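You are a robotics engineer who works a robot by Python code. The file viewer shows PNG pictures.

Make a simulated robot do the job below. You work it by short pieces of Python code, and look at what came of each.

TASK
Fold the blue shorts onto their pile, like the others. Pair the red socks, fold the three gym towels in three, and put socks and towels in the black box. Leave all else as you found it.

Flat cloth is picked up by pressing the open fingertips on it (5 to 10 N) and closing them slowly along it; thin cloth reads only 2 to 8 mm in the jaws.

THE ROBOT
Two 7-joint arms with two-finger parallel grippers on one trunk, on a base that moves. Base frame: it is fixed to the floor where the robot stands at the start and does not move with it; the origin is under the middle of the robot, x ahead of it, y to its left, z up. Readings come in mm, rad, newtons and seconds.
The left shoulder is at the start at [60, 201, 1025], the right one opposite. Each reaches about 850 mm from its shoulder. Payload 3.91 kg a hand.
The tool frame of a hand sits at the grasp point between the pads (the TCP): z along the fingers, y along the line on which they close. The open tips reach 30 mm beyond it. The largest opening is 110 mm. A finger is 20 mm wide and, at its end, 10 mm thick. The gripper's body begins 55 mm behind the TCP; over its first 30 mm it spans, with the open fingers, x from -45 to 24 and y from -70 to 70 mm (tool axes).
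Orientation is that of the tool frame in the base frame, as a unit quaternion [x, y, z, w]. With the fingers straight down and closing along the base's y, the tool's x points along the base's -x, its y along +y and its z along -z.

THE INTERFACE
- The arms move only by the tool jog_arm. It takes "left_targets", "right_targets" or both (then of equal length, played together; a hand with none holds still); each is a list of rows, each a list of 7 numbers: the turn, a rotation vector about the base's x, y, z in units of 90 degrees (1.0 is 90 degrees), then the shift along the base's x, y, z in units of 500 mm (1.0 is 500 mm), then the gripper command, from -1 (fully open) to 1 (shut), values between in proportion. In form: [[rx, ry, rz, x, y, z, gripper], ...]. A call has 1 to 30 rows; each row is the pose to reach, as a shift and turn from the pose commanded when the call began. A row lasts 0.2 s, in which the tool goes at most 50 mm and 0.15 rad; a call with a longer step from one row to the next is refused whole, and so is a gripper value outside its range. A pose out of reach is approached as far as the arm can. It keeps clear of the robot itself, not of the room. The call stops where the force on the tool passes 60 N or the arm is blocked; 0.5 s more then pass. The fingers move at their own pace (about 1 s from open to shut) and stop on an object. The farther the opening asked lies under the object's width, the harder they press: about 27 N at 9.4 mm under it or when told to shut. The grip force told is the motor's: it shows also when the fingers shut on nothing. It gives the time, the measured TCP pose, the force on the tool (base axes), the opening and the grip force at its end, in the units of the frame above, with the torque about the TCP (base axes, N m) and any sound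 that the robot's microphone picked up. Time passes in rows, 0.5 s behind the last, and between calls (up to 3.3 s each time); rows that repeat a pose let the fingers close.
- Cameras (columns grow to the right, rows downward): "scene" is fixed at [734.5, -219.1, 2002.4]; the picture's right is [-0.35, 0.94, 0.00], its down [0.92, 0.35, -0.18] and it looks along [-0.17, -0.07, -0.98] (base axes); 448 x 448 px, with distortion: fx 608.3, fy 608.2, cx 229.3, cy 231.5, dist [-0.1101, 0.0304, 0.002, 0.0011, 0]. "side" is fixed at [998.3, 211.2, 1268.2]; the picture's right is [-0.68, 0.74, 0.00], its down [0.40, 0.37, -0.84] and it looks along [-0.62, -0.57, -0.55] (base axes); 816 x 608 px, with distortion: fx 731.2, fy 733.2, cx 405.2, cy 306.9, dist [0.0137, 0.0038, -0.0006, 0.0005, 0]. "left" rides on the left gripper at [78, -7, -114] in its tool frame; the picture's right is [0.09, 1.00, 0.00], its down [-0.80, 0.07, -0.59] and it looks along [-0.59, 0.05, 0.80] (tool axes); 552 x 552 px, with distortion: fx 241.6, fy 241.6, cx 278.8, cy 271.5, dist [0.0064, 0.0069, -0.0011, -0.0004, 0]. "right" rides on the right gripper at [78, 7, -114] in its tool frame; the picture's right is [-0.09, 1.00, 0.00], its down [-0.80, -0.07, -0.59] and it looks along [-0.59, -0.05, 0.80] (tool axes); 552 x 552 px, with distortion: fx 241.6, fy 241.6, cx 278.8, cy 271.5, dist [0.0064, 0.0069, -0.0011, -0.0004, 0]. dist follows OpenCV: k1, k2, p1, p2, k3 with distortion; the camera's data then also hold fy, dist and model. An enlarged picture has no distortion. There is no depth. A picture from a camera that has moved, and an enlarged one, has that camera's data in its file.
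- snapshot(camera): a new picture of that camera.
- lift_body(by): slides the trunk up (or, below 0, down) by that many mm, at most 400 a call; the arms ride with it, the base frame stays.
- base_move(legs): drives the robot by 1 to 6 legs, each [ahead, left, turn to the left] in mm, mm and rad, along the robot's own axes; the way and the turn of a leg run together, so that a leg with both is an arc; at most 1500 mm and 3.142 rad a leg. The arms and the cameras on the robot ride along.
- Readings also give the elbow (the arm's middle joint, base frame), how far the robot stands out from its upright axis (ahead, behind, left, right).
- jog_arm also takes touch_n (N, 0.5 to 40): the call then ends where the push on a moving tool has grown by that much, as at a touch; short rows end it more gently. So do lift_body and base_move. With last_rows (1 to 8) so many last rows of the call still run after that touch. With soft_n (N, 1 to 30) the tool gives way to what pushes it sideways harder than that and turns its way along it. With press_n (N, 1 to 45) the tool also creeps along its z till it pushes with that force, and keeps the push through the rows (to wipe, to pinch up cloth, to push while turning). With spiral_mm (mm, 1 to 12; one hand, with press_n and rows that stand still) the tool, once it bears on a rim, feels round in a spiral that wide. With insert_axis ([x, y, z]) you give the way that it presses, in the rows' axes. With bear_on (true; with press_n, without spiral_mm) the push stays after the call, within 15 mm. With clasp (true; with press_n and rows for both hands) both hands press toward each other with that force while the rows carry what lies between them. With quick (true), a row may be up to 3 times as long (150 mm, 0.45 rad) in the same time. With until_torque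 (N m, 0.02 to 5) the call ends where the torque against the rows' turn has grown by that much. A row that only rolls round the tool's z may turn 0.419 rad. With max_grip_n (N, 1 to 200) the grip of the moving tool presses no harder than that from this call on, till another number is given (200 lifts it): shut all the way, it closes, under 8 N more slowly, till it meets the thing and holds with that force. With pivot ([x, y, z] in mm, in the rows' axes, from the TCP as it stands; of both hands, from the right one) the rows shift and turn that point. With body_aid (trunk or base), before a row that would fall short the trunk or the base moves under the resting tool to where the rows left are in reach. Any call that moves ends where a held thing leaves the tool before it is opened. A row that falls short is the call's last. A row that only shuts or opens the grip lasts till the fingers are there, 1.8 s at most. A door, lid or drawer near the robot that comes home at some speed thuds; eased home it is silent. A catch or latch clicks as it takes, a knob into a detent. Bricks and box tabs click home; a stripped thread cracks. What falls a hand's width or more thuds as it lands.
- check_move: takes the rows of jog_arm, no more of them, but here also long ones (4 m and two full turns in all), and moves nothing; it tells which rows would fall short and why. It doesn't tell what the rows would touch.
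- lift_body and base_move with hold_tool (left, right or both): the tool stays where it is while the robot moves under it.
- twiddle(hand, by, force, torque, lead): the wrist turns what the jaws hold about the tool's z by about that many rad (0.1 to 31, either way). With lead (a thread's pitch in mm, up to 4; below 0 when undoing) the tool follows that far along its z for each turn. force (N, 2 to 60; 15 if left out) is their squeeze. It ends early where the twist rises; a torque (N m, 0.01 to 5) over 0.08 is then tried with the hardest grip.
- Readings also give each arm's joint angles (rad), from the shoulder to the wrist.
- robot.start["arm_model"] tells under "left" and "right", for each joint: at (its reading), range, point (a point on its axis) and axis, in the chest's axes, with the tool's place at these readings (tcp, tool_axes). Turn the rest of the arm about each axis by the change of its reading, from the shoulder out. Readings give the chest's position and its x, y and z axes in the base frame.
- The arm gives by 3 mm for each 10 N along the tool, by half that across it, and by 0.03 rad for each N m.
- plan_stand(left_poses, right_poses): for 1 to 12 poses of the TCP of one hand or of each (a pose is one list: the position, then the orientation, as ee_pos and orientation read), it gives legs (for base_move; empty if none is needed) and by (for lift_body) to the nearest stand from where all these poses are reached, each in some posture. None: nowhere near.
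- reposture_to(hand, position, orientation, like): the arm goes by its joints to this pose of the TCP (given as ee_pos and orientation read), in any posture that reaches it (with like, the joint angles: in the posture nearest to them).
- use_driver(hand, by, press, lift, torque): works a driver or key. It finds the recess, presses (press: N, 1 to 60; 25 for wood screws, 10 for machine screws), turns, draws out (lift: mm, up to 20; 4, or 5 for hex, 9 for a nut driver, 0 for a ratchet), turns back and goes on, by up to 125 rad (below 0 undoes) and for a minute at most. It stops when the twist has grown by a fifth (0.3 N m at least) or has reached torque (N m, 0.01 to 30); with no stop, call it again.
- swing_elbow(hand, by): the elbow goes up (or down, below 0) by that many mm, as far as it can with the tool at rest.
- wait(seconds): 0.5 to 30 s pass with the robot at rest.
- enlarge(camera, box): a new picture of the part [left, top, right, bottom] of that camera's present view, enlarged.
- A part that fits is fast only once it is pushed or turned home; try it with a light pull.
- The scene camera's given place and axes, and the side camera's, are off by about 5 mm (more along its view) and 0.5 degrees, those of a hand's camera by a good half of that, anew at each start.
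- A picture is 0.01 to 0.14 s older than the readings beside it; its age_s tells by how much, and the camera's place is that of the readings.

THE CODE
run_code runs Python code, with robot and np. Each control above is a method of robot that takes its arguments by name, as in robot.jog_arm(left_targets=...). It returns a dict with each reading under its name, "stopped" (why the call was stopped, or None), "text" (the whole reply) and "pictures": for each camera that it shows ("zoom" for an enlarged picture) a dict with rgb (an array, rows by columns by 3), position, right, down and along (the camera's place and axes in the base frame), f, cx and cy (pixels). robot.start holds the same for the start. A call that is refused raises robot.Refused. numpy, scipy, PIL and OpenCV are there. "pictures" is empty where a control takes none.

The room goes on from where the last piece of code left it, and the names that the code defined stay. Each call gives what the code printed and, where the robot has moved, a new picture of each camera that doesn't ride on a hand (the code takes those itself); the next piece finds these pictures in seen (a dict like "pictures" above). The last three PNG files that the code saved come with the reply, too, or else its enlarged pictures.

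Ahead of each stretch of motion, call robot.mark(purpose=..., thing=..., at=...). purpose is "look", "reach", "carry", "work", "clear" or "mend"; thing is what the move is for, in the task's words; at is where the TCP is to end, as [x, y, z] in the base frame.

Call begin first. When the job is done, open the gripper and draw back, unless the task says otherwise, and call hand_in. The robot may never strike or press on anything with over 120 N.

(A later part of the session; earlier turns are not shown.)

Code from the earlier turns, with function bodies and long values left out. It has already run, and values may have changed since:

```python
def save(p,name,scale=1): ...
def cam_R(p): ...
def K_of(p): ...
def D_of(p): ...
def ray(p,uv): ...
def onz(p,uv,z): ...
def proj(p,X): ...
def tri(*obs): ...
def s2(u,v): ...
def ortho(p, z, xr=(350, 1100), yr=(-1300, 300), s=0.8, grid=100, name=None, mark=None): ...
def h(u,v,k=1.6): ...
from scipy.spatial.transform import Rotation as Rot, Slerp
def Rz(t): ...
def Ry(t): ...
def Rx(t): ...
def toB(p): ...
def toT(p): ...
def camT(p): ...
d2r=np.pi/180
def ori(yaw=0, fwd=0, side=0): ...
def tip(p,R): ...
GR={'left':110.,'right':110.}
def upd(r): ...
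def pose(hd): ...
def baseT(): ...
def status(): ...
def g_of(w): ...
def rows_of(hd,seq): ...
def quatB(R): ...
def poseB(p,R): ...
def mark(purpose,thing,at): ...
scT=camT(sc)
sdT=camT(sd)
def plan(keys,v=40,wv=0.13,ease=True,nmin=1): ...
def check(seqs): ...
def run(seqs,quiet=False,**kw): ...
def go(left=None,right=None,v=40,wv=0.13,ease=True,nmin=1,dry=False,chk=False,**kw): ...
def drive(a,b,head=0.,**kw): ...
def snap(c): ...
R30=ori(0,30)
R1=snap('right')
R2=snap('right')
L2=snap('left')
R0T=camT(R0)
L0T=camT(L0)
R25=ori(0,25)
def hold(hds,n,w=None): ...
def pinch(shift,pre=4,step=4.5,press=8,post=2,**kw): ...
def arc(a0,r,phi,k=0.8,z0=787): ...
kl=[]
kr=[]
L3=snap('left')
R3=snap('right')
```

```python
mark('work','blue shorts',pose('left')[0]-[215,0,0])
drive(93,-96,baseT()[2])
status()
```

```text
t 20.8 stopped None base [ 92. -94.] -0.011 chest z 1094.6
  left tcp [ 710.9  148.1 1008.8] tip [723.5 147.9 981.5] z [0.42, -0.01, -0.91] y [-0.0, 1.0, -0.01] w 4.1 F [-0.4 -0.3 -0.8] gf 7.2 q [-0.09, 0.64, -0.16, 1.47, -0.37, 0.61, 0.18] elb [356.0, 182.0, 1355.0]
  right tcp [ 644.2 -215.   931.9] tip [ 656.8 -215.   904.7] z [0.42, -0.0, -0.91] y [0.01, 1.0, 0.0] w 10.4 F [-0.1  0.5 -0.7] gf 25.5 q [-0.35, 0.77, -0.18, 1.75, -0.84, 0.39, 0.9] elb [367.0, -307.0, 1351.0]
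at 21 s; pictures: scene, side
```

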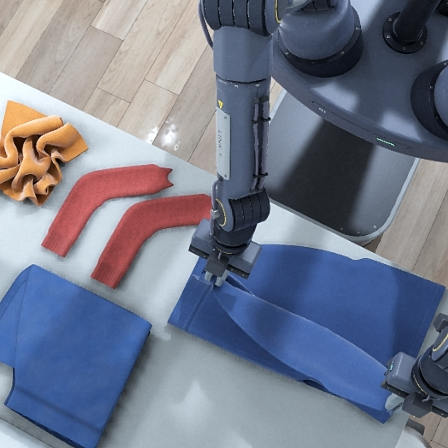

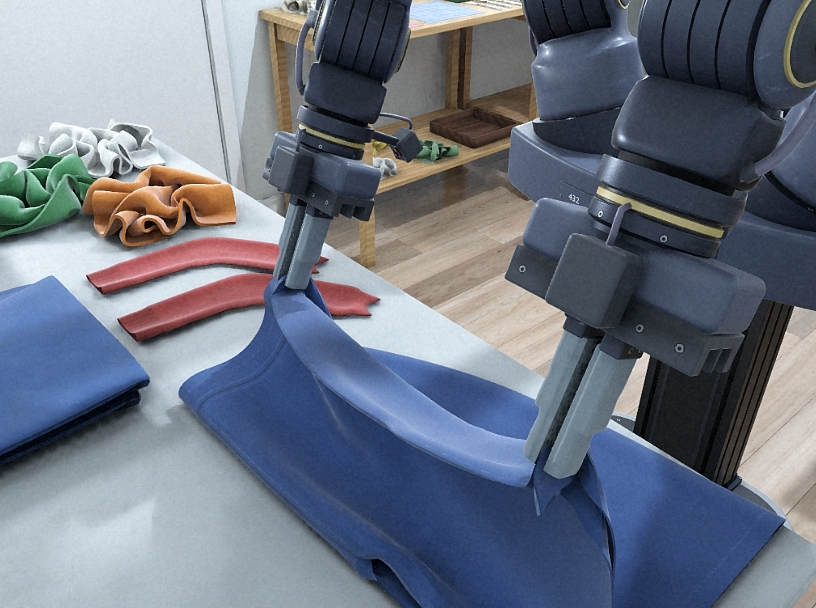

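```python
status()
sc1=snap('scene');sd1=snap('side')
ortho(sc1,788,xr=(400,1100),yr=(-500,300),s=1.3,grid=50,name='a.png')
L3=snap('left');R3=snap('right')
save(L3,'b.png',1.3);save(R3,'c.png',1.3)
```

```text
t 20.8 stopped None base [ 92. -94.] -0.011 chest z 1094.6
  left tcp [ 710.9  148.1 1008.8] tip [723.5 147.9 981.5] z [0.42, -0.01, -0.91] y [-0.0, 1.0, -0.01] w 4.1 F [-0.4 -0.3 -0.8] gf 7.2 q [-0.09, 0.64, -0.16, 1.47, -0.37, 0.61, 0.18] elb [356.0, 182.0, 1355.0]
  right tcp [ 644.2 -215.   931.9] tip [ 656.8 -215.   904.7] z [0.42, -0.0, -0.91] y [0.01, 1.0, 0.0] w 10.4 F [-0.1  0.5 -0.7] gf 25.5 q [-0.35, 0.77, -0.18, 1.75, -0.84, 0.39, 0.9] elb [367.0, -307.0, 1351.0]
at 21 s; pictures: a.png, b.png, c.png
```

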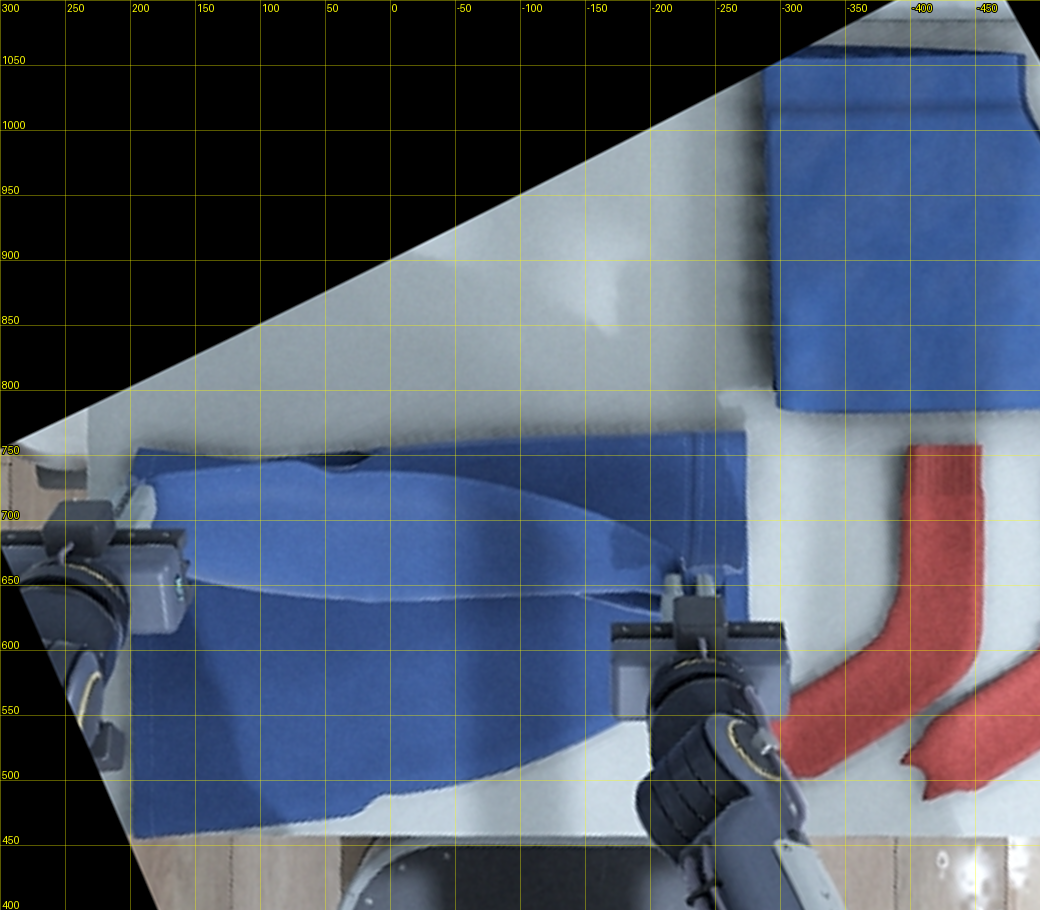

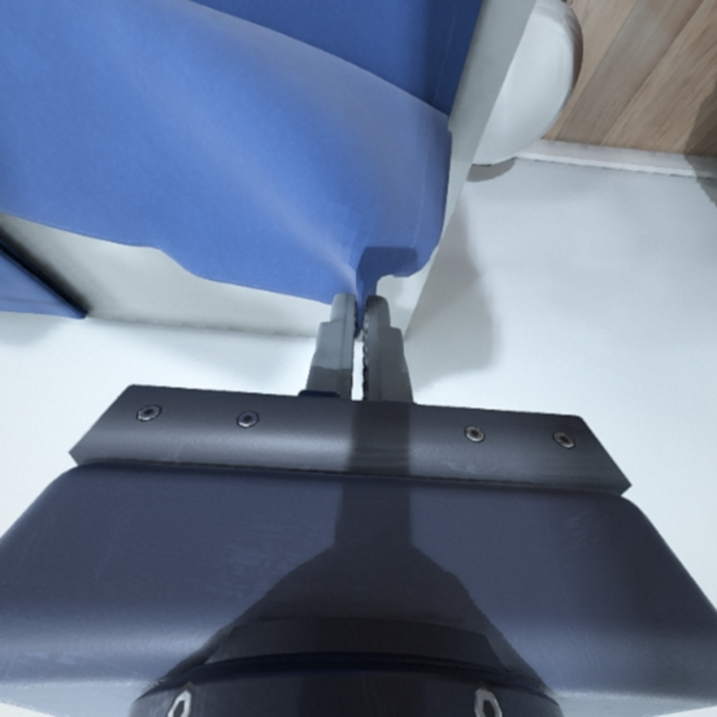

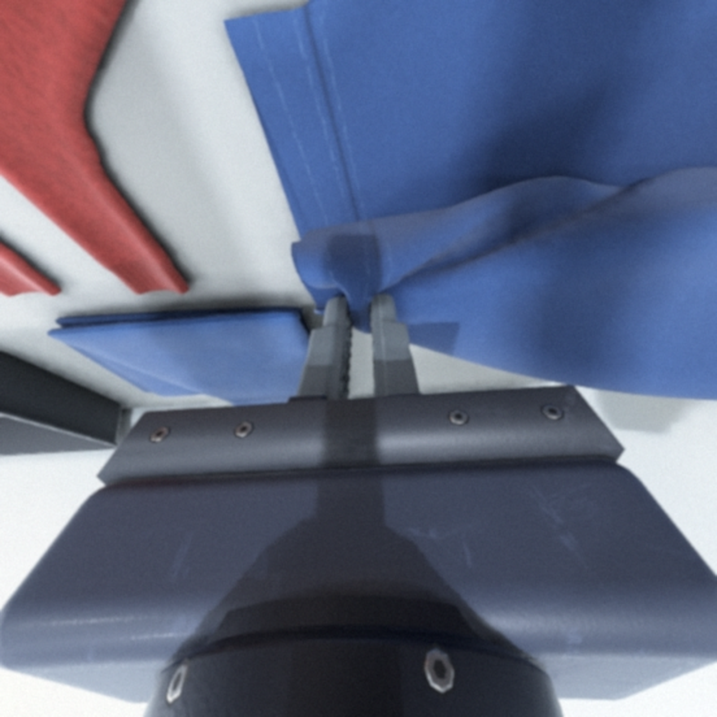

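```python
R35=ori(0,35)
kl=[(tip([620,153,925],R30),R30,0),(tip([535,157,840],R35),R35,0)]
kr=[(tip([642,-219,875],R30),R30,0),(tip([625,-221,830],R35),R35,0)]
go(left=kl,right=kr,v=30,dry=True)
mark('work','blue shorts',kl[-1][0])
go(left=kl,right=kr,v=30)
def top(z=788,xr=(400,1100),yr=(-500,300),s=1.3,name='a.png',**kw):
    global SC
    SC=snap('scene');return ortho(SC,z,xr=xr,yr=yr,s=s,grid=50,name=name,**kw)
top(xr=(400,900),s=1.4)
L3=snap('left');R3=snap('right')
save(L3,'b.png',1.3);save(R3,'c.png',1.3)
```

```text
check 10 rows: every row is in reach
  note: ["left joints allow a turn about the tool's z of: [1.047, -5.411]", "right joints allow a turn about the tool's z of: [5.236, -5.061]"]
t 23.6 stopped None base [ 92. -94.] -0.011 chest z 1094.9
  left tcp [517.9 157.2 864.8] tip [535.  157.2 840.1] z [0.57, -0.0, -0.82] y [0.0, 1.0, 0.0] w 4.4 F [ 0.5 -1.4 -0.4] gf 7.7 q [-0.36, 0.82, -0.73, 2.33, -0.41, -0.58, 0.31] elb [384.0, 103.0, 1341.0]
  right tcp [ 608.2 -220.8  855. ] tip [ 625.4 -220.8  830.4] z [0.57, 0.0, -0.82] y [-0.0, 1.0, -0.0] w 10.4 F [-0.5  1.3 -0.3] gf 25.0 q [-0.86, 1.23, -0.92, 1.98, -0.7, -0.4, 1.21] elb [357.0, -110.0, 1284.0]
at 24 s; pictures: scene, side, a.png, b.png, c.png
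```

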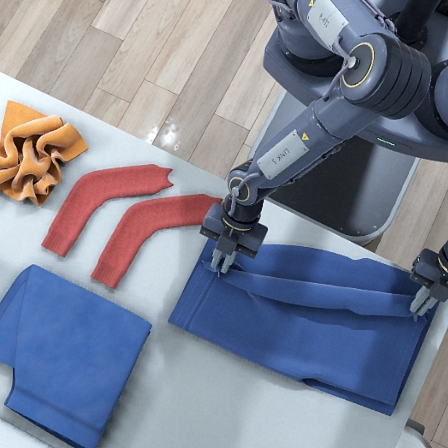

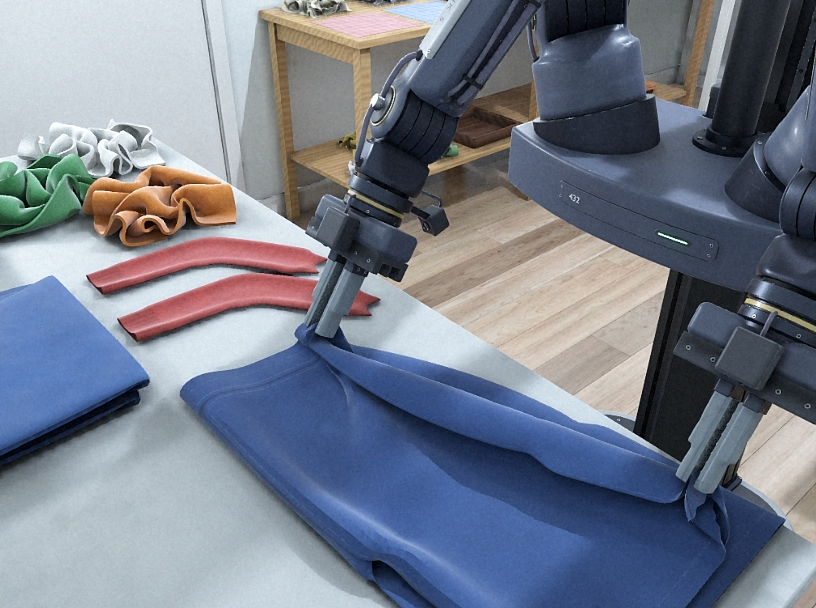

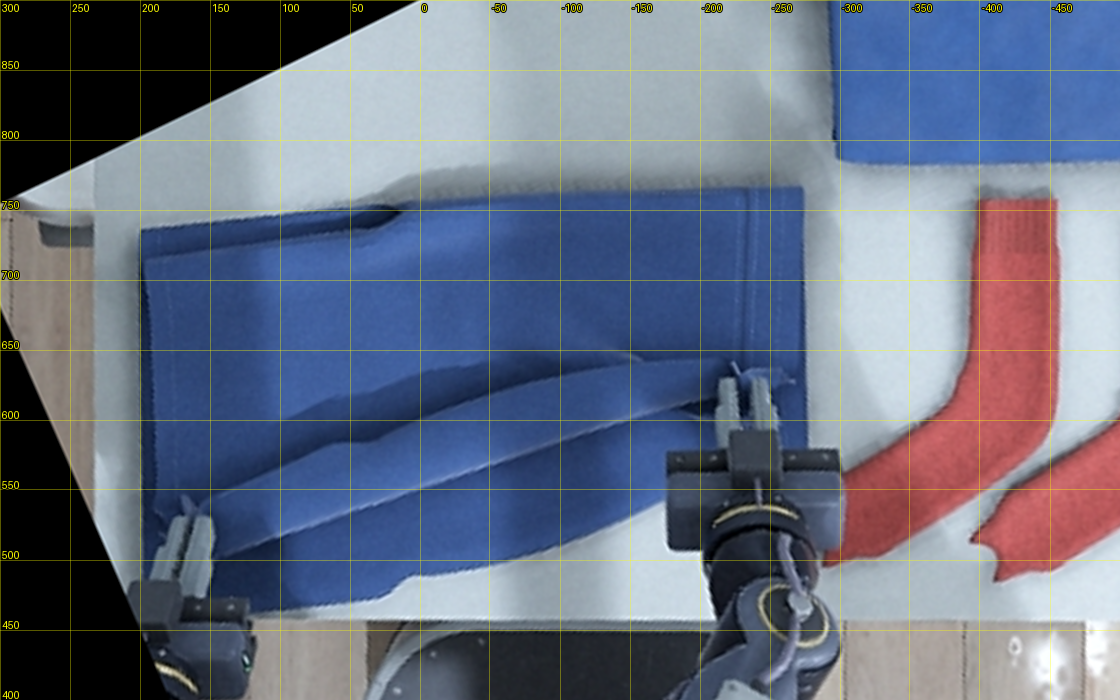

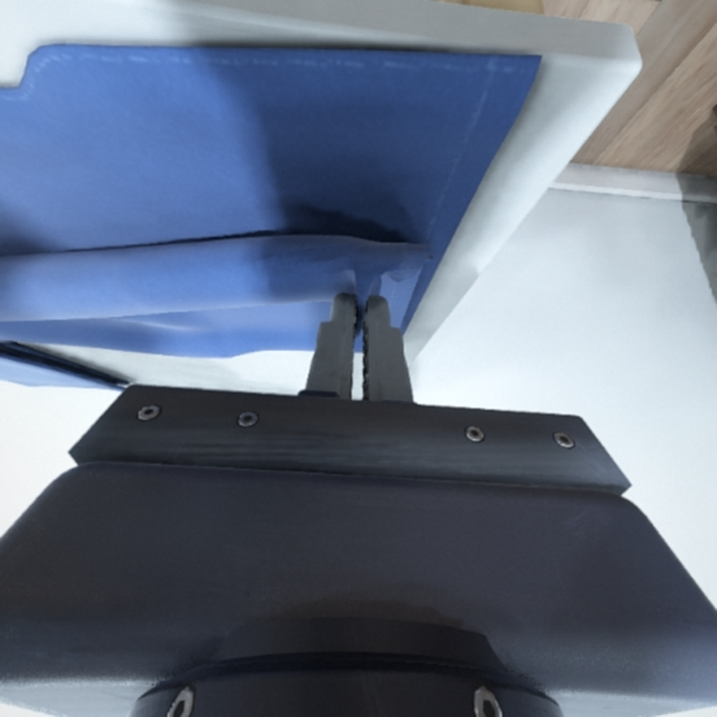

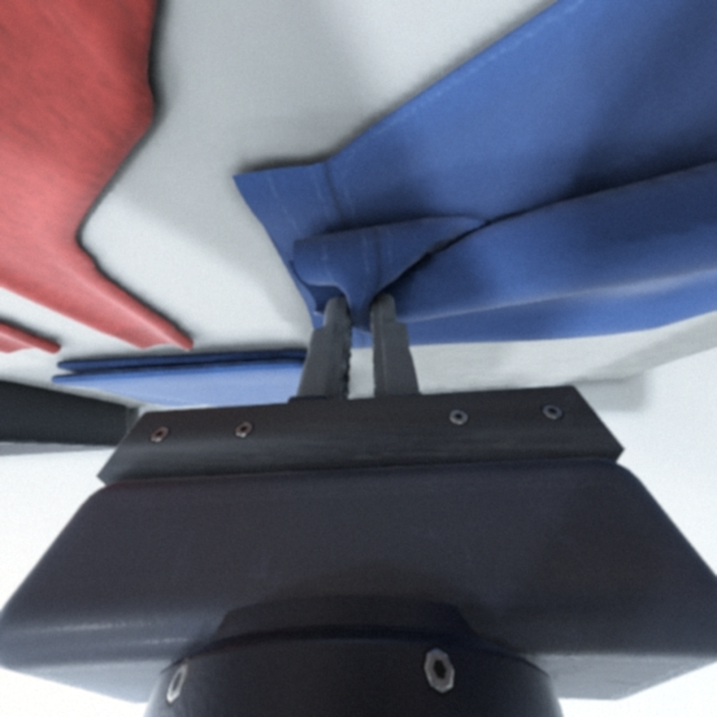

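```python
pl,Rl=pose('left');pr,Rr=pose('right')
mark('clear','blue shorts',pl+[0,0,70])
run({'left':[(pl+[0,-3,-3],Rl,20),(pl+[0,-5,-5],Rl,40),(pl+[0,-5,-5],Rl,50),(pl+[-3,-5,5],Rl,55),(pl+[-8,-5,30],Rl,60),(pl+[-8,-5,60],Rl,60),(pl+[-8,-5,70],Rl,60)],
     'right':[(pr+[0,3,-3],Rr,25),(pr+[0,5,-5],Rr,40),(pr+[0,5,-5],Rr,50),(pr+[-3,5,5],Rr,55),(pr+[-8,5,30],Rr,60),(pr+[-8,5,60],Rr,60),(pr+[-8,5,70],Rr,60)]})
top(xr=(400,900),s=1.4)
L3=snap('left');R3=snap('right')
save(L3,'b.png',1.3);save(R3,'c.png',1.3)
```

```text
note: ["left joints allow a turn about the tool's z of: [2.269, -5.411]", "right joints allow a turn about the tool's z of: [4.189, -5.236]"]
t 25.9 stopped None base [ 92. -94.] -0.011 chest z 1094.8
  left tcp [509.9 152.  934.9] tip [527.1 152.  910.3] z [0.57, -0.0, -0.82] y [0.0, 1.0, 0.0] w 60.3 F [-0.2  0.1 -0.3] gf 0.0 q [-0.54, 0.52, -0.82, 2.38, -0.42, -0.32, 0.26] elb [297.0, 125.0, 1400.0]
  right tcp [ 600.5 -215.9  924.9] tip [ 617.7 -215.8  900.3] z [0.57, 0.0, -0.82] y [-0.0, 1.0, 0.0] w 60.3 F [-0.4 -0.1 -0.1] gf 0.1 q [-0.89, 0.93, -0.85, 2.03, -0.85, -0.17, 1.2] elb [320.0, -169.0, 1357.0]
at 26 s; pictures: scene, side, a.png, b.png, c.png
```

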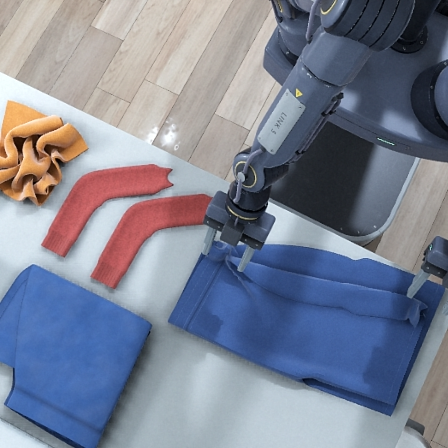

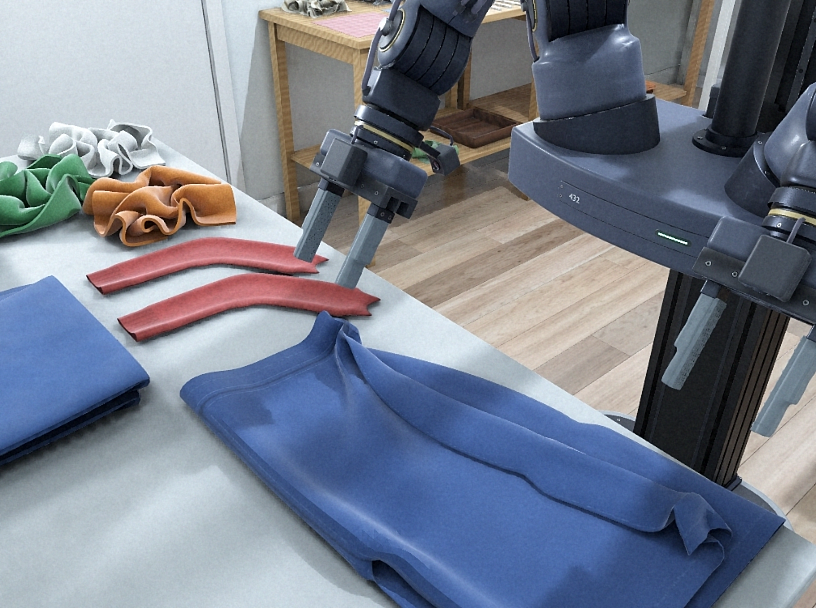

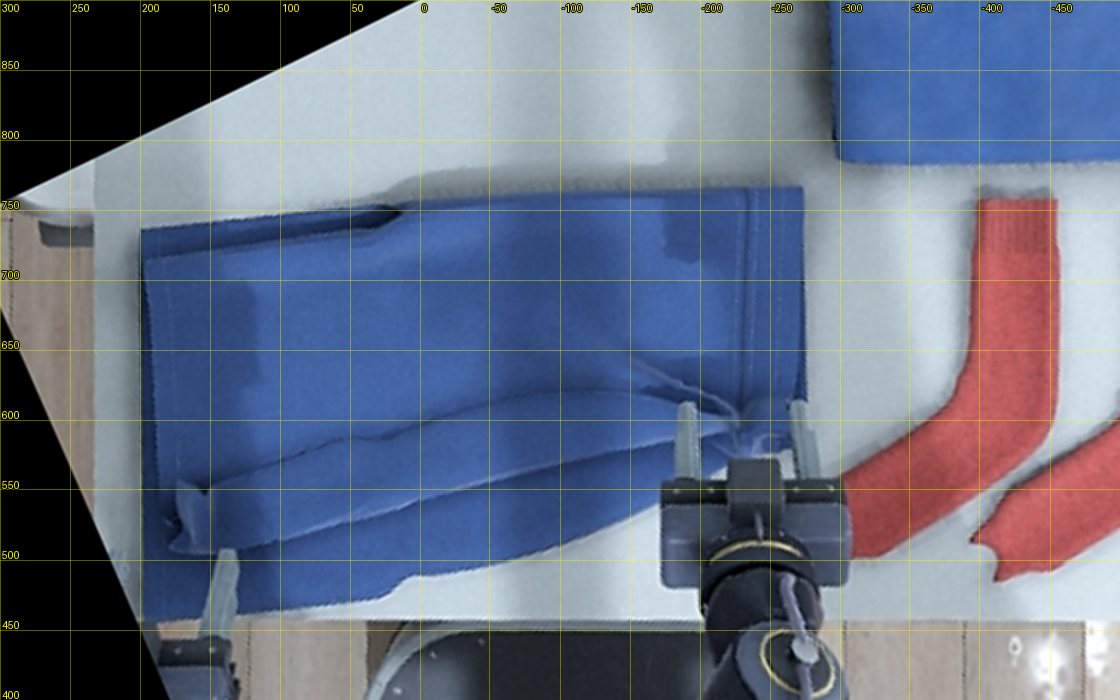

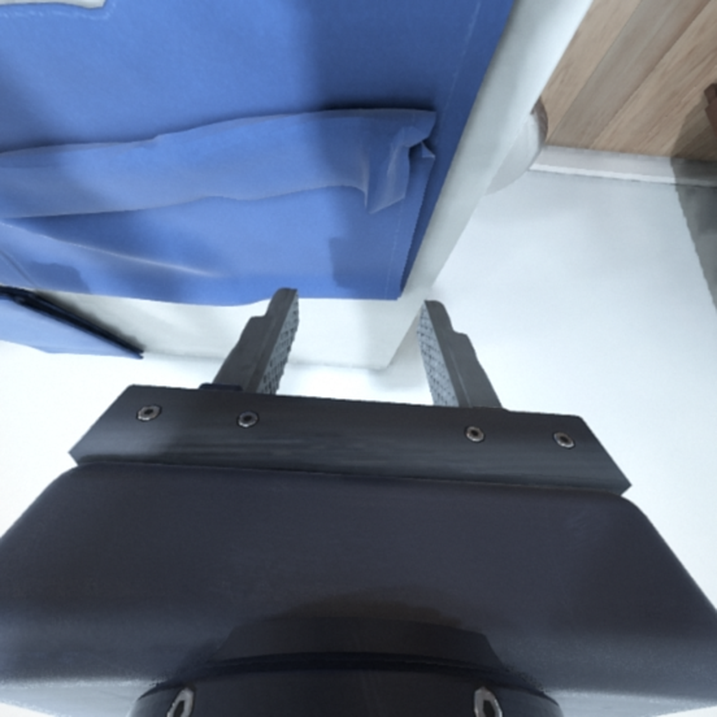

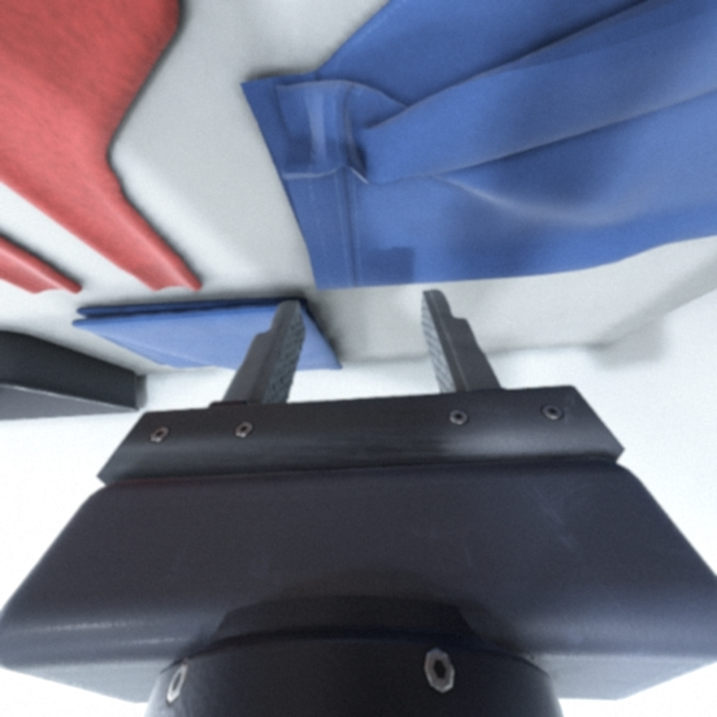

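```python
SD=snap('side')
def zoom(c,box,name,scale=1):
    p=robot.enlarge(camera=c,box=box)['pictures']['zoom'];save(p,name,scale);return camT(p)
zs=zoom('side',[290,290,790,600],'a.png',1.5)
zl=zoom('left',[0,30,380,260],'b.png',2)
zr=zoom('right',[170,0,552,230],'c.png',2)
print(zs['rgb'].shape,zl['rgb'].shape,zr['rgb'].shape)
```

```text
(606, 816, 3) (552, 552, 3) (552, 552, 3)
at 26 s; pictures: a.png, b.png, c.png
```

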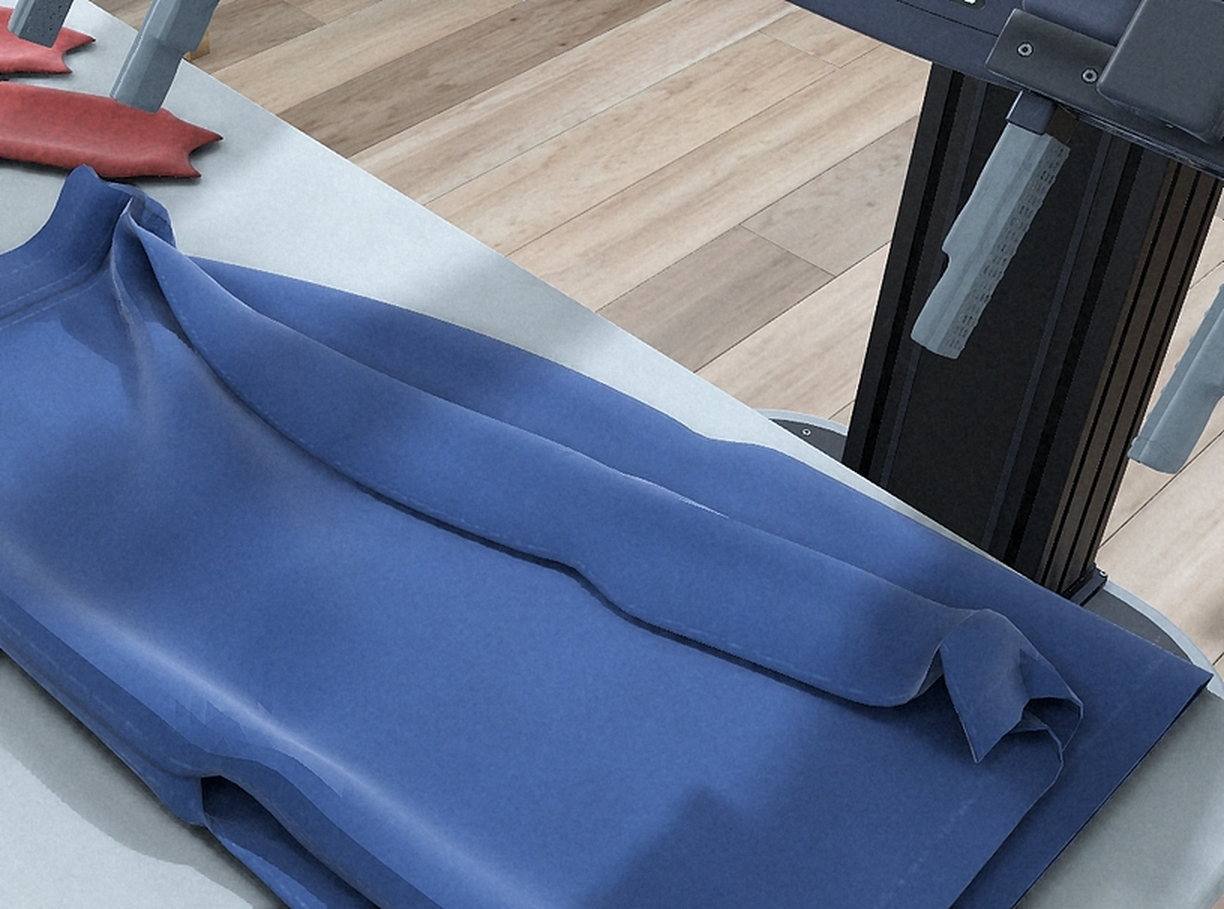

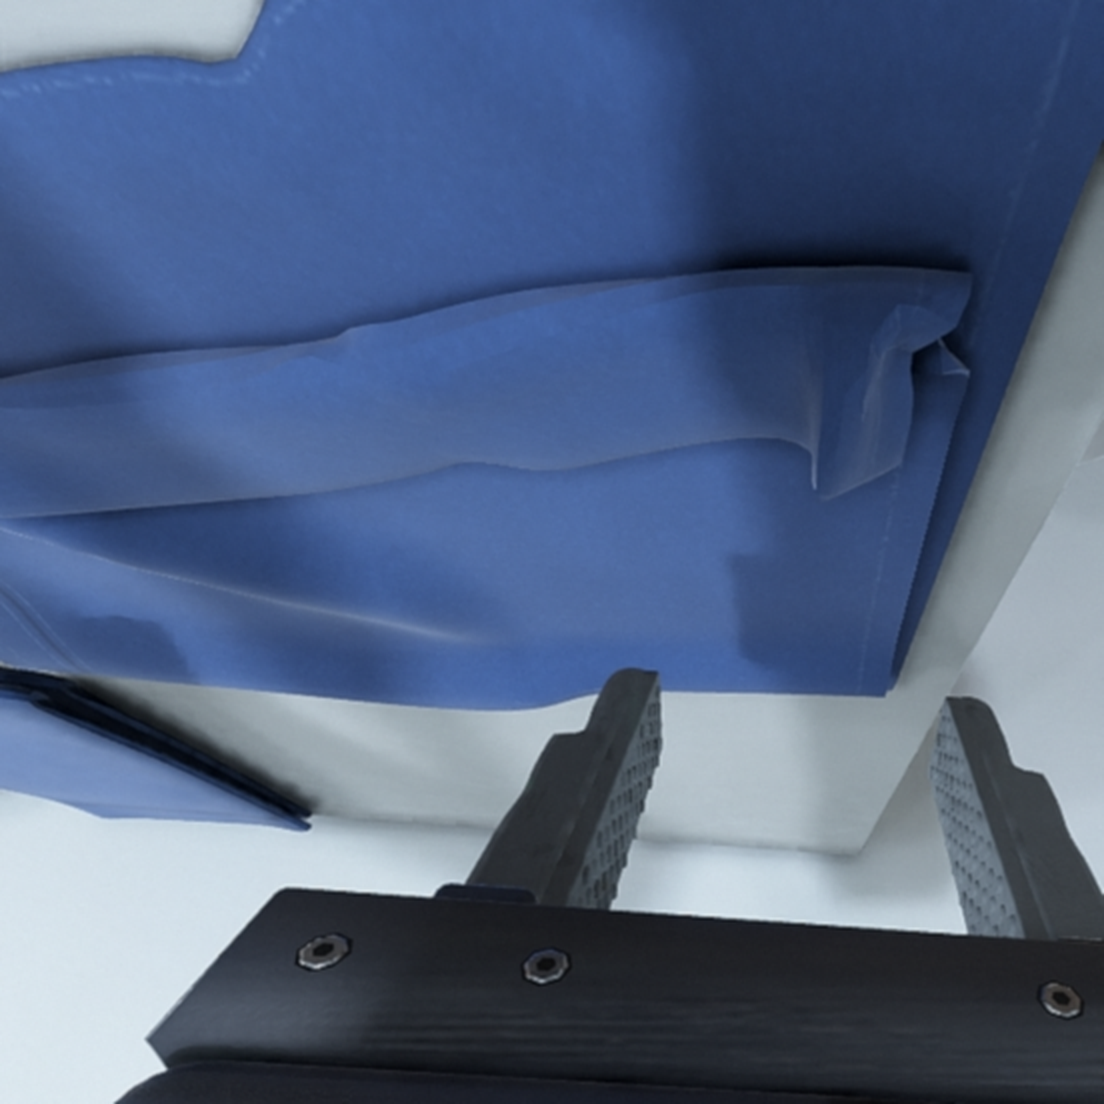

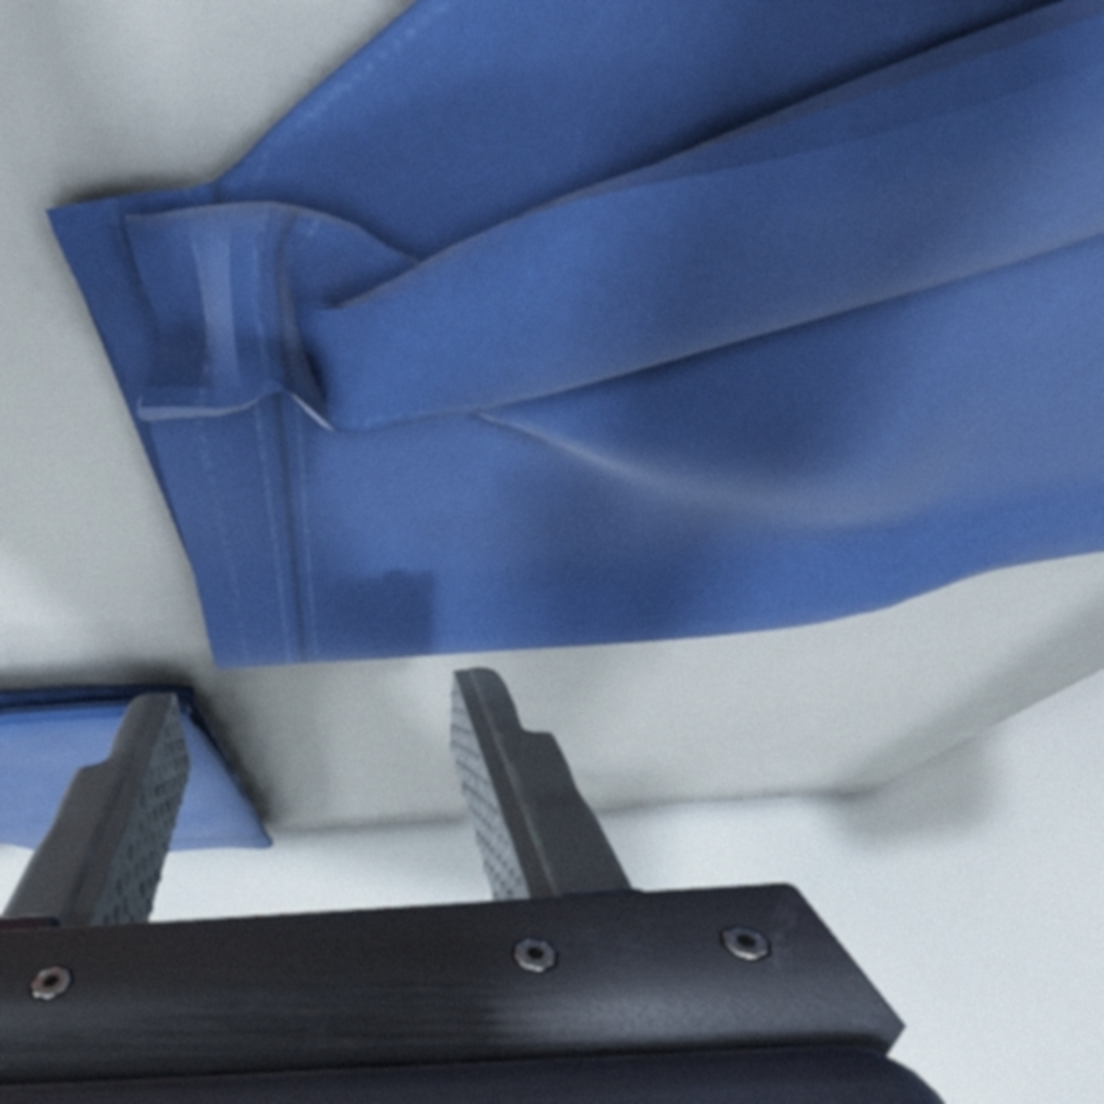

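```python
from scipy.optimize import least_squares
def hh(k): return lambda u,v:((u+0.5)/k-0.5,(v+0.5)/k-0.5)
f15=hh(1.5);f16=hh(1.6);f22=hh(2.2);f2=hh(2);f13=hh(1.3)
views={'sc':('scene',scT),'sd':('side',sdT),'R0':('right',R0T),'R1':('right',R1),'R2':('right',R2),'L0':('left',L0T),'L2':('left',L2),'R3':('right',R3),'L3':('left',L3),'zs':('side',zs),'zl':('left',zl),'zr':('right',zr)}
obs={
's2a':{'sc':f22(490,436),'sd':f15(571,449),'R1':f16(604,31),'R0':f16(438,418),'zs':f15(222,137)},
's2b':{'sc':f22(493,473),'sd':f15(554,473),'R1':f16(620,83),'R0':f16(455,440),'zs':f15(200,177)},
's1a':{'sc':f22(379,370),'sd':f15(492,389),'R1':f16(432,36),'zs':f15(95,38)},
's1b':{'sc':f22(381,407),'sd':f15(475,411),'R1':f16(459,87),'R0':f16(337,429),'zs':f15(71,72)},
'nw':{'sc':f22(466,516),'sd':f15(500,486),'R1':f16(607,163),'R0':f16(449,476)},
'fw':{'sc':f22(267,905),'R2':f16(397,300)},
'cr':{'sc':f22(655,853),'sd':f15(528,885),'R1':f16(850,353)},
'sj':{'sc':f22(428,741),'sd':f15(317,647),'R1':f16(636,372)},
'oc':{'sc':f22(194,326),'sd':f15(354,334),'R1':f16(214,131),'R0':f16(149,431)},
'nh':{'sd':f15(1186,783),'L0':f16(670,242)},
'c2a':{'sc':f22(251,634),'R1':f16(471,379),'R3':f13(199,288)},
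'c2b':{'sc':f22(199,609),'R1':f16(421,380),'sd':(118,320)},
'c1b':{'sc':f22(91,540),'R1':f16(313,382),'sd':(87,276)},
'tipL':{'zs':f15(977,762),'zl':f2(826,498)},
'tipL2':{'zs':f15(1052,730),'zl':f2(968,374)},
'stepb':{'zs':f15(700,435),'zl':f2(240,62)},
}
del obs['tipL2']; del obs['stepb']
CN=['scene','side','left','right']
def adj(p,x):
    q=dict(p);Rc=cam_R(p);Rn=Rot.from_rotvec(x[3:]).as_matrix()@Rc
    q['position']=np.array(p['position'])+x[:3]@Rc;q['right'],q['down'],q['along']=Rn;return q
names=list(obs);X0=np.array([tri(*[(views[v][1],uv) for v,uv in obs[n].items()])[0] for n in names])
def res(x,show=False):
    C=x[:24].reshape(4,6);X=x[24:].reshape(-1,3);r=[]
    for i,n in enumerate(names):
        for v,uv in obs[n].items():
            cn,p=views[v];e=proj(adj(p,C[CN.index(cn)]),X[i])[0]-uv
            if show: print(n,v,e,end=' | ')
            r+=list(e/(0.6 if v[0]!='z' else 1.0))
        if show: print('->',X[i])
    for i in range(4):
        sp,sr=((4,0.007) if i<2 else (2.2,0.004));r+=list(C[i,:3]/sp)+list(C[i,3:]/sr)
    for n in('cr','sj','oc','nh','nw'): r.append((X[names.index(n)][2]-785)/3)
    return np.array(r)
sol=least_squares(res,np.r_[np.zeros(24),X0.ravel()],loss='soft_l1',x_scale='jac');res(sol.x,True)
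CAL=dict(zip(CN,sol.x[:24].reshape(4,6)))
for k_,v_ in CAL.items(): print(k_,v_[:3],v_[3:]/d2r)
```

```text
s2a sc [-0.   0.4] | s2a sd [-0.4  0. ] | s2a R1 [ 0.1 -0.3] | s2a R0 [ 0.1 -0.1] | s2a zs [-0.3  0. ] | -> [ 489.9 -284.9  784.9]
s2b sc [-0.1 -0.3] | s2b sd [1.6 0.1] | s2b R1 [0.3 0.4] | s2b R0 [-0.4 -0.3] | s2b zs [-0.9 -0.3] | -> [ 518.9 -267.7  782.6]
s1a sc [-0.1  0.9] | s1a sd [ 0.4 -0.2] | s1a R1 [-0.1 -0.2] | s1a zs [-0.7  0.3] | -> [ 479.2 -407.   785.6]
s1b sc [ 0.1 -0.2] | s1b sd [ 2.  -0.7] | s1b R1 [-0.3  0.3] | s1b R0 [0.2 0. ] | s1b zs [-0.5  0.8] | -> [ 507.6 -390.2  782.1]
nw sc [-0.5 -0.6] | nw sd [2.8 0.4] | nw R1 [-0.2  0.2] | nw R0 [-0.1  0.7] | -> [ 567.  -272.7  788.9]
fw sc [-0.2 -0.1] | fw R2 [ 0.1 -0. ] | -> [ 957.3 -275.6  795.2]
cr sc [0.  0.8] | cr sd [ 0.  -0.2] | cr R1 [-0.1 -0.1] | -> [768.6  14.5 782.3]
sj sc [ 0.6 -0.7] | sj sd [-0.8  0.1] | sj R1 [ 0.2 -0.4] | -> [ 764.9 -211.4  786.3]
oc sc [0.4 0.1] | oc sd [0.1 0.2] | oc R1 [0.1 0. ] | oc R0 [-0.6  0.3] | -> [ 514.3 -588.5  782.4]
nh sd [0.4 0. ] | nh L0 [-0.8 -0. ] | -> [455.6 209.5 789. ]
c2a sc [0.2 0.1] | c2a R1 [-0.8 -0.5] | c2a R3 [0.3 0.3] | -> [ 751.5 -398.4  791.9]
c2b sc [ 0.  -0.1] | c2b R1 [-0.   0.1] | c2b sd [0.1 0. ] | -> [ 752.1 -454.3  785.2]
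c1b sc [-0.4 -0. ] | c1b R1 [ 0.5 -0.7] | c1b sd [-0.2 -0.2] | -> [ 740.5 -576.9  785.9]
tipL zs [-0.8 -0.3] | tipL zl [29.3 -0.1] | -> [567.5 176.5 809.3]
scene [ 0.2 -1.   0.8] [-0.  -0.2 -0.7]
side [ -5.7 -10.1  -0.2] [ 0.3 -0.1  0.1]
left [ 2.1 -1.3  6.6] [0.  0.1 0. ]
right [-0.8 -0.9 -0.2] [-0.2  0.4  0.3]
at 26 s; pictures: none, as the robot has not moved
```

```python
del obs['tipL']
for n in('s2b','s1b','s2a','s1a'): del obs[n]['sd']
names=list(obs);X0=np.array([tri(*[(views[v][1],uv) for v,uv in obs[n].items()])[0] for n in names])
sol=least_squares(res,np.r_[np.zeros(24),X0.ravel()],loss='soft_l1',x_scale='jac');res(sol.x,True)
CAL=dict(zip(CN,sol.x[:24].reshape(4,6)))
for k_,v_ in CAL.items(): print(k_,v_[:3],np.round(v_[3:]/d2r,2).tolist())
def snap(c): return adj(camT(robot.snapshot(camera=c)['pictures'][c]),CAL[c])
def zoom(c,box,name=None,scale=1):
    p=robot.enlarge(camera=c,box=box)['pictures']['zoom']
    if name: save(p,name,scale)
    return adj(camT(p),CAL[c])
zs_=adj(zs,CAL['side']);zl_=adj(zl,CAL['left']);zr_=adj(zr,CAL['right'])
print('step',tri((zs_,f15(578,568)),(zl_,f2(465,464))))
print('corner',tri((zs_,f15(977,762)),(zl_,f2(900,466))))
print('ridge top',tri((zs_,f15(940,645)),(zl_,f2(820,495))))
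print('tunnel foot',tri((zs_,f15(893,706)),(zl_,f2(760,438))))
print('waist corner',tri((zs_,f15(84,166)),(zr_,f2(139,405))))
print('waist ridge',tri((zs_,f15(128,196)),(zr_,f2(280,388))))
for z in(790,800):
    print(z,onz(zs_,[f15(*p) for p in[(190,335),(260,415),(400,500),(578,568),(700,640),(893,706)]],z).round().tolist())
    print(z,onz(zl_,[f2(*p) for p in[(20,517),(250,497),(465,464),(620,460),(760,438)]],z).round().tolist())
    print(z,onz(zr_,[f2(*p) for p in[(340,428),(480,410),(700,357),(900,297),(1100,235)]],z).round().tolist())
SD=snap('side')
ortho(SD,793,xr=(400,900),yr=(-400,300),s=1.6,grid=50,name='a.png')
top(793,xr=(400,900),yr=(-400,300),s=1.6,name='b.png')
```

```text
s2a sc [-0.1  0.4] | s2a R1 [-0.  -0.1] | s2a R0 [ 0.1 -0.2] | s2a zs [-0.1 -0.2] | -> [ 490.3 -281.9  783.4]
s2b sc [ 0.  -0.2] | s2b R1 [0.4 0.3] | s2b R0 [-0.2 -0.6] | s2b zs [-0.2 -0.2] | -> [ 519.1 -264.4  780.8]
s1a sc [-0.1  0.9] | s1a R1 [-0.  -0.3] | s1a zs [-0.3 -0. ] | -> [ 479.5 -404.1  784.4]
s1b sc [ 0.2 -0.2] | s1b R1 [-0.2  0.1] | s1b R0 [0.3 0.1] | s1b zs [-0.  0.] | -> [ 507.8 -387.2  781.4]
nw sc [-0.4 -0.6] | nw sd [3.  0.3] | nw R1 [-0.2  0.3] | nw R0 [-0.   0.6] | -> [ 567.5 -269.5  787.5]
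fw sc [-0.3 -0.2] | fw R2 [ 0.2 -0. ] | -> [ 958.1 -272.8  794.5]
cr sc [0.2 0.9] | cr sd [ 0.1 -0.2] | cr R1 [-0.1 -0.1] | -> [769.3  18.4 781.3]
sj sc [ 0.7 -0.6] | sj sd [-0.9  0. ] | sj R1 [ 0.2 -0.4] | -> [ 765.6 -207.9  785.1]
oc sc [0.3 0.1] | oc sd [0.2 0.2] | oc R1 [0. 0.] | oc R0 [-0.7  0.5] | -> [ 514.9 -585.7  781.3]
nh sd [ 0.1 -0. ] | nh L0 [-0.1  0. ] | -> [454.7 212.  784.8]
c2a sc [0.2 0.1] | c2a R1 [-0.8 -0.4] | c2a R3 [0.3 0.2] | -> [ 752.  -395.3  791.6]
c2b sc [ 0.  -0.1] | c2b R1 [-0.   0.2] | c2b sd [0.1 0. ] | -> [ 752.7 -451.3  784.1]
c1b sc [-0.4 -0. ] | c1b R1 [ 0.5 -0.5] | c1b sd [-0.1 -0.1] | -> [ 741.2 -574.   785.1]
scene [ 0.6 -0.8 -0.1] [0.07, -0.27, -0.69]
side [-2.1 -6.2 -1.4] [0.22, 0.01, -0.03]
left [-1.   0.1  0.6] [0.02, 0.07, 0.02]
right [ 1.5 -1.3  0.4] [-0.15, 0.29, 0.26]
step (array([585.2,  31.5, 791.5]), [3.0, 3.0])
corner (array([561.8, 178. , 800. ]), [0.1, 0.1])
ridge top (array([551. , 152.3, 824.5]), [0.5, 0.5])
tunnel foot (array([558.1, 139. , 795.1]), [7.2, 7.2])
waist corner (array([ 594.4, -252.9,  826.6]), [0.6, 0.6])
waist ridge (array([ 594.2, -219.9,  826.8]), [0.1, 0.1])
790 [[607.0, -163.0, 790.0], [617.0, -105.0, 790.0], [609.0, -34.0, 790.0], [585.0, 34.0, 790.0], [579.0, 84.0, 790.0], [554.0, 145.0, 790.0]]
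790 [[639.0, -170.0, 790.0], [615.0, -64.0, 790.0], [588.0, 27.0, 790.0], [580.0, 83.0, 790.0], [565.0, 132.0, 790.0]]
790 [[641.0, -206.0, 790.0], [640.0, -163.0, 790.0], [629.0, -102.0, 790.0], [617.0, -55.0, 790.0], [606.0, -15.0, 790.0]]
800 [[614.0, -153.0, 800.0], [625.0, -97.0, 800.0], [617.0, -27.0, 800.0], [593.0, 40.0, 800.0], [587.0, 89.0, 800.0], [562.0, 148.0, 800.0]]
800 [[625.0, -154.0, 800.0], [603.0, -53.0, 800.0], [578.0, 33.0, 800.0], [570.0, 86.0, 800.0], [556.0, 132.0, 800.0]]
800 [[632.0, -206.0, 800.0], [630.0, -166.0, 800.0], [620.0, -108.0, 800.0], [609.0, -64.0, 800.0], [599.0, -26.0, 800.0]]
at 26 s; pictures: a.png, b.png
```

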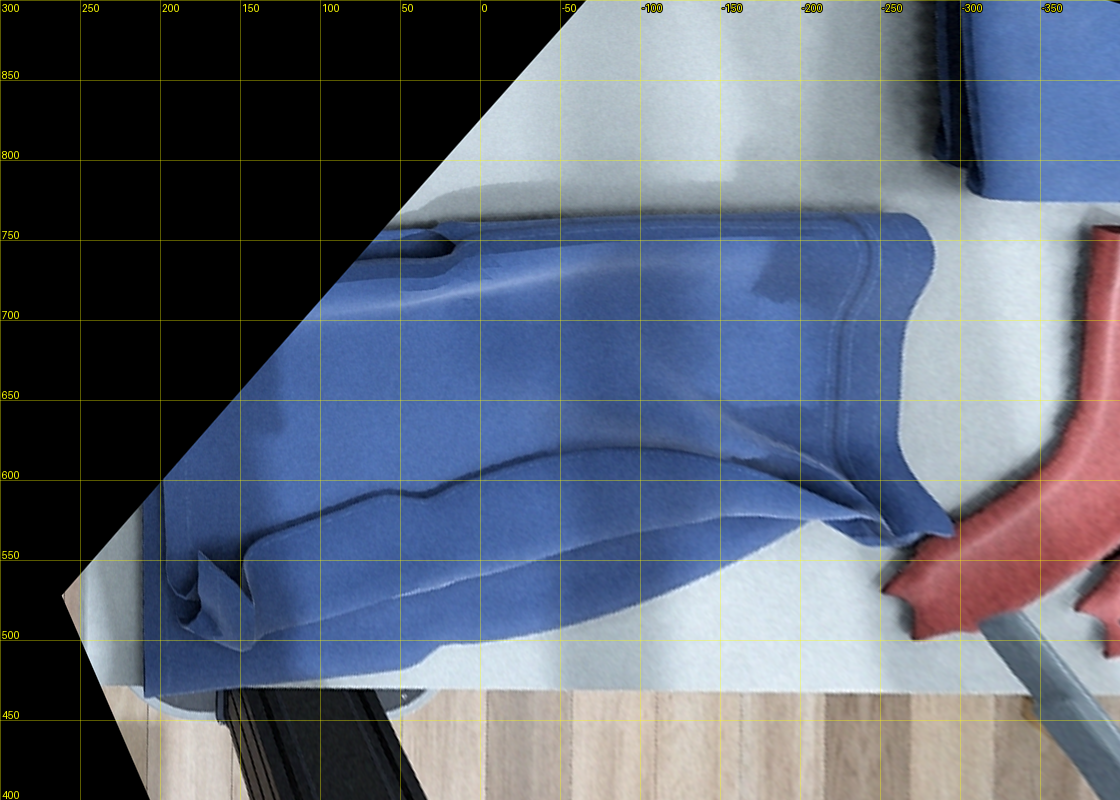

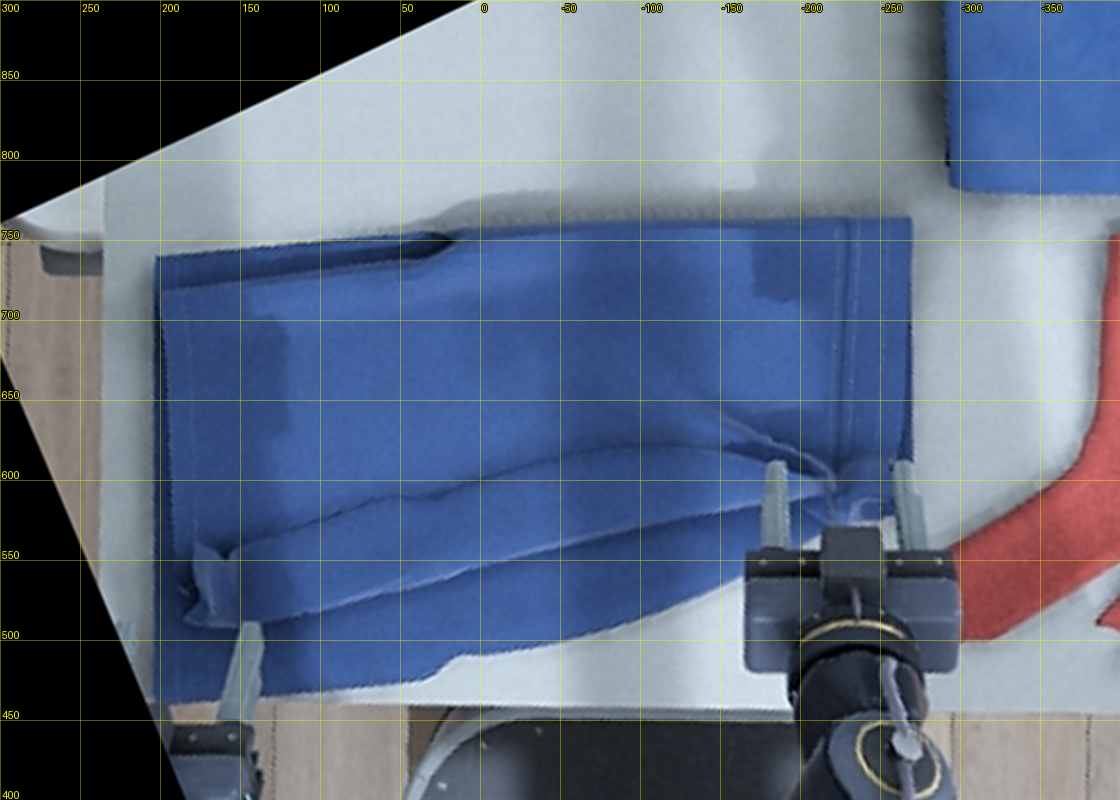

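```python
RS=ori(14,0);dn=np.array([-0.97,-0.243,0])
sl=np.array([598,104,789.]);sr=np.array([654,-142,790.])
up=np.array([0,0,1.])
mark('mend','blue shorts',tip(sl+dn*140,RS))
kl=[(tip(sl+up*45,RS),RS,110),(tip(sl,RS),RS,110)]
kr=[(tip(sr+up*45,RS),RS,110),(tip(sr,RS),RS,110)]
go(left=kl,right=kr,v=30)
go(left=[(tip(sl+dn*65,RS),RS,110)],right=[(tip(sr+dn*65,RS),RS,110)],v=10)
zs=zoom('side',[290,290,790,600],'a.png',1.3)
L3=snap('left');R3=snap('right')
save(L3,'b.png',1.3);save(R3,'c.png',1.3)
```

```text
note: ["left joints allow a turn about the tool's z of: [4.014, -3.491]", "right joints allow a turn about the tool's z of: [3.491, -3.665]"]
t 27.8 stopped None base [ 92. -94.] -0.011 chest z 1094.9
  left tcp [597.4 103.6 817.9] tip [597.4 103.6 787.9] z [-0.0, -0.0, -1.0] y [-0.24, 0.97, 0.0] w 109.5 F [ 0.1 -0.1 -0.3] gf 0.1 q [-0.16, 0.98, -0.32, 1.62, -0.17, 0.56, 0.38] elb [429.0, 126.0, 1288.0]
  right tcp [ 653.4 -142.1  819.1] tip [ 653.4 -142.3  789.1] z [0.0, -0.01, -1.0] y [-0.24, 0.97, -0.01] w 109.9 F [-0.2 -0.   0.3] gf 0.2 q [-0.17, 1.22, 0.13, 1.23, -0.63, 0.88, 0.42] elb [459.0, -288.0, 1224.0]
  note: ["left joints allow a turn about the tool's z of: [4.189, -3.665]", "right joints allow a turn about the tool's z of: [3.665, -3.84]"]
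t 29.7 stopped None base [ 92. -94.] -0.011 chest z 1094.5
  left tcp [535.7  88.1 819.9] tip [535.7  88.2 789.9] z [0.0, 0.0, -1.0] y [-0.24, 0.97, -0.0] w 109.5 F [ 0.1 -0.4 -0.1] gf 0.0 q [-0.25, 0.91, -0.36, 1.87, -0.18, 0.4, 0.44] elb [412.0, 112.0, 1313.0]
  right tcp [ 591.3 -157.8  820.6] tip [ 591.3 -157.8  790.6] z [0.0, 0.0, -1.0] y [-0.24, 0.97, 0.0] w 109.9 F [0.3 0.  0.3] gf 0.1 q [-0.17, 1.09, 0.11, 1.54, -0.69, 0.72, 0.54] elb [442.0, -305.0, 1260.0]
at 31 s; pictures: scene, side, a.png, b.png, c.png
```

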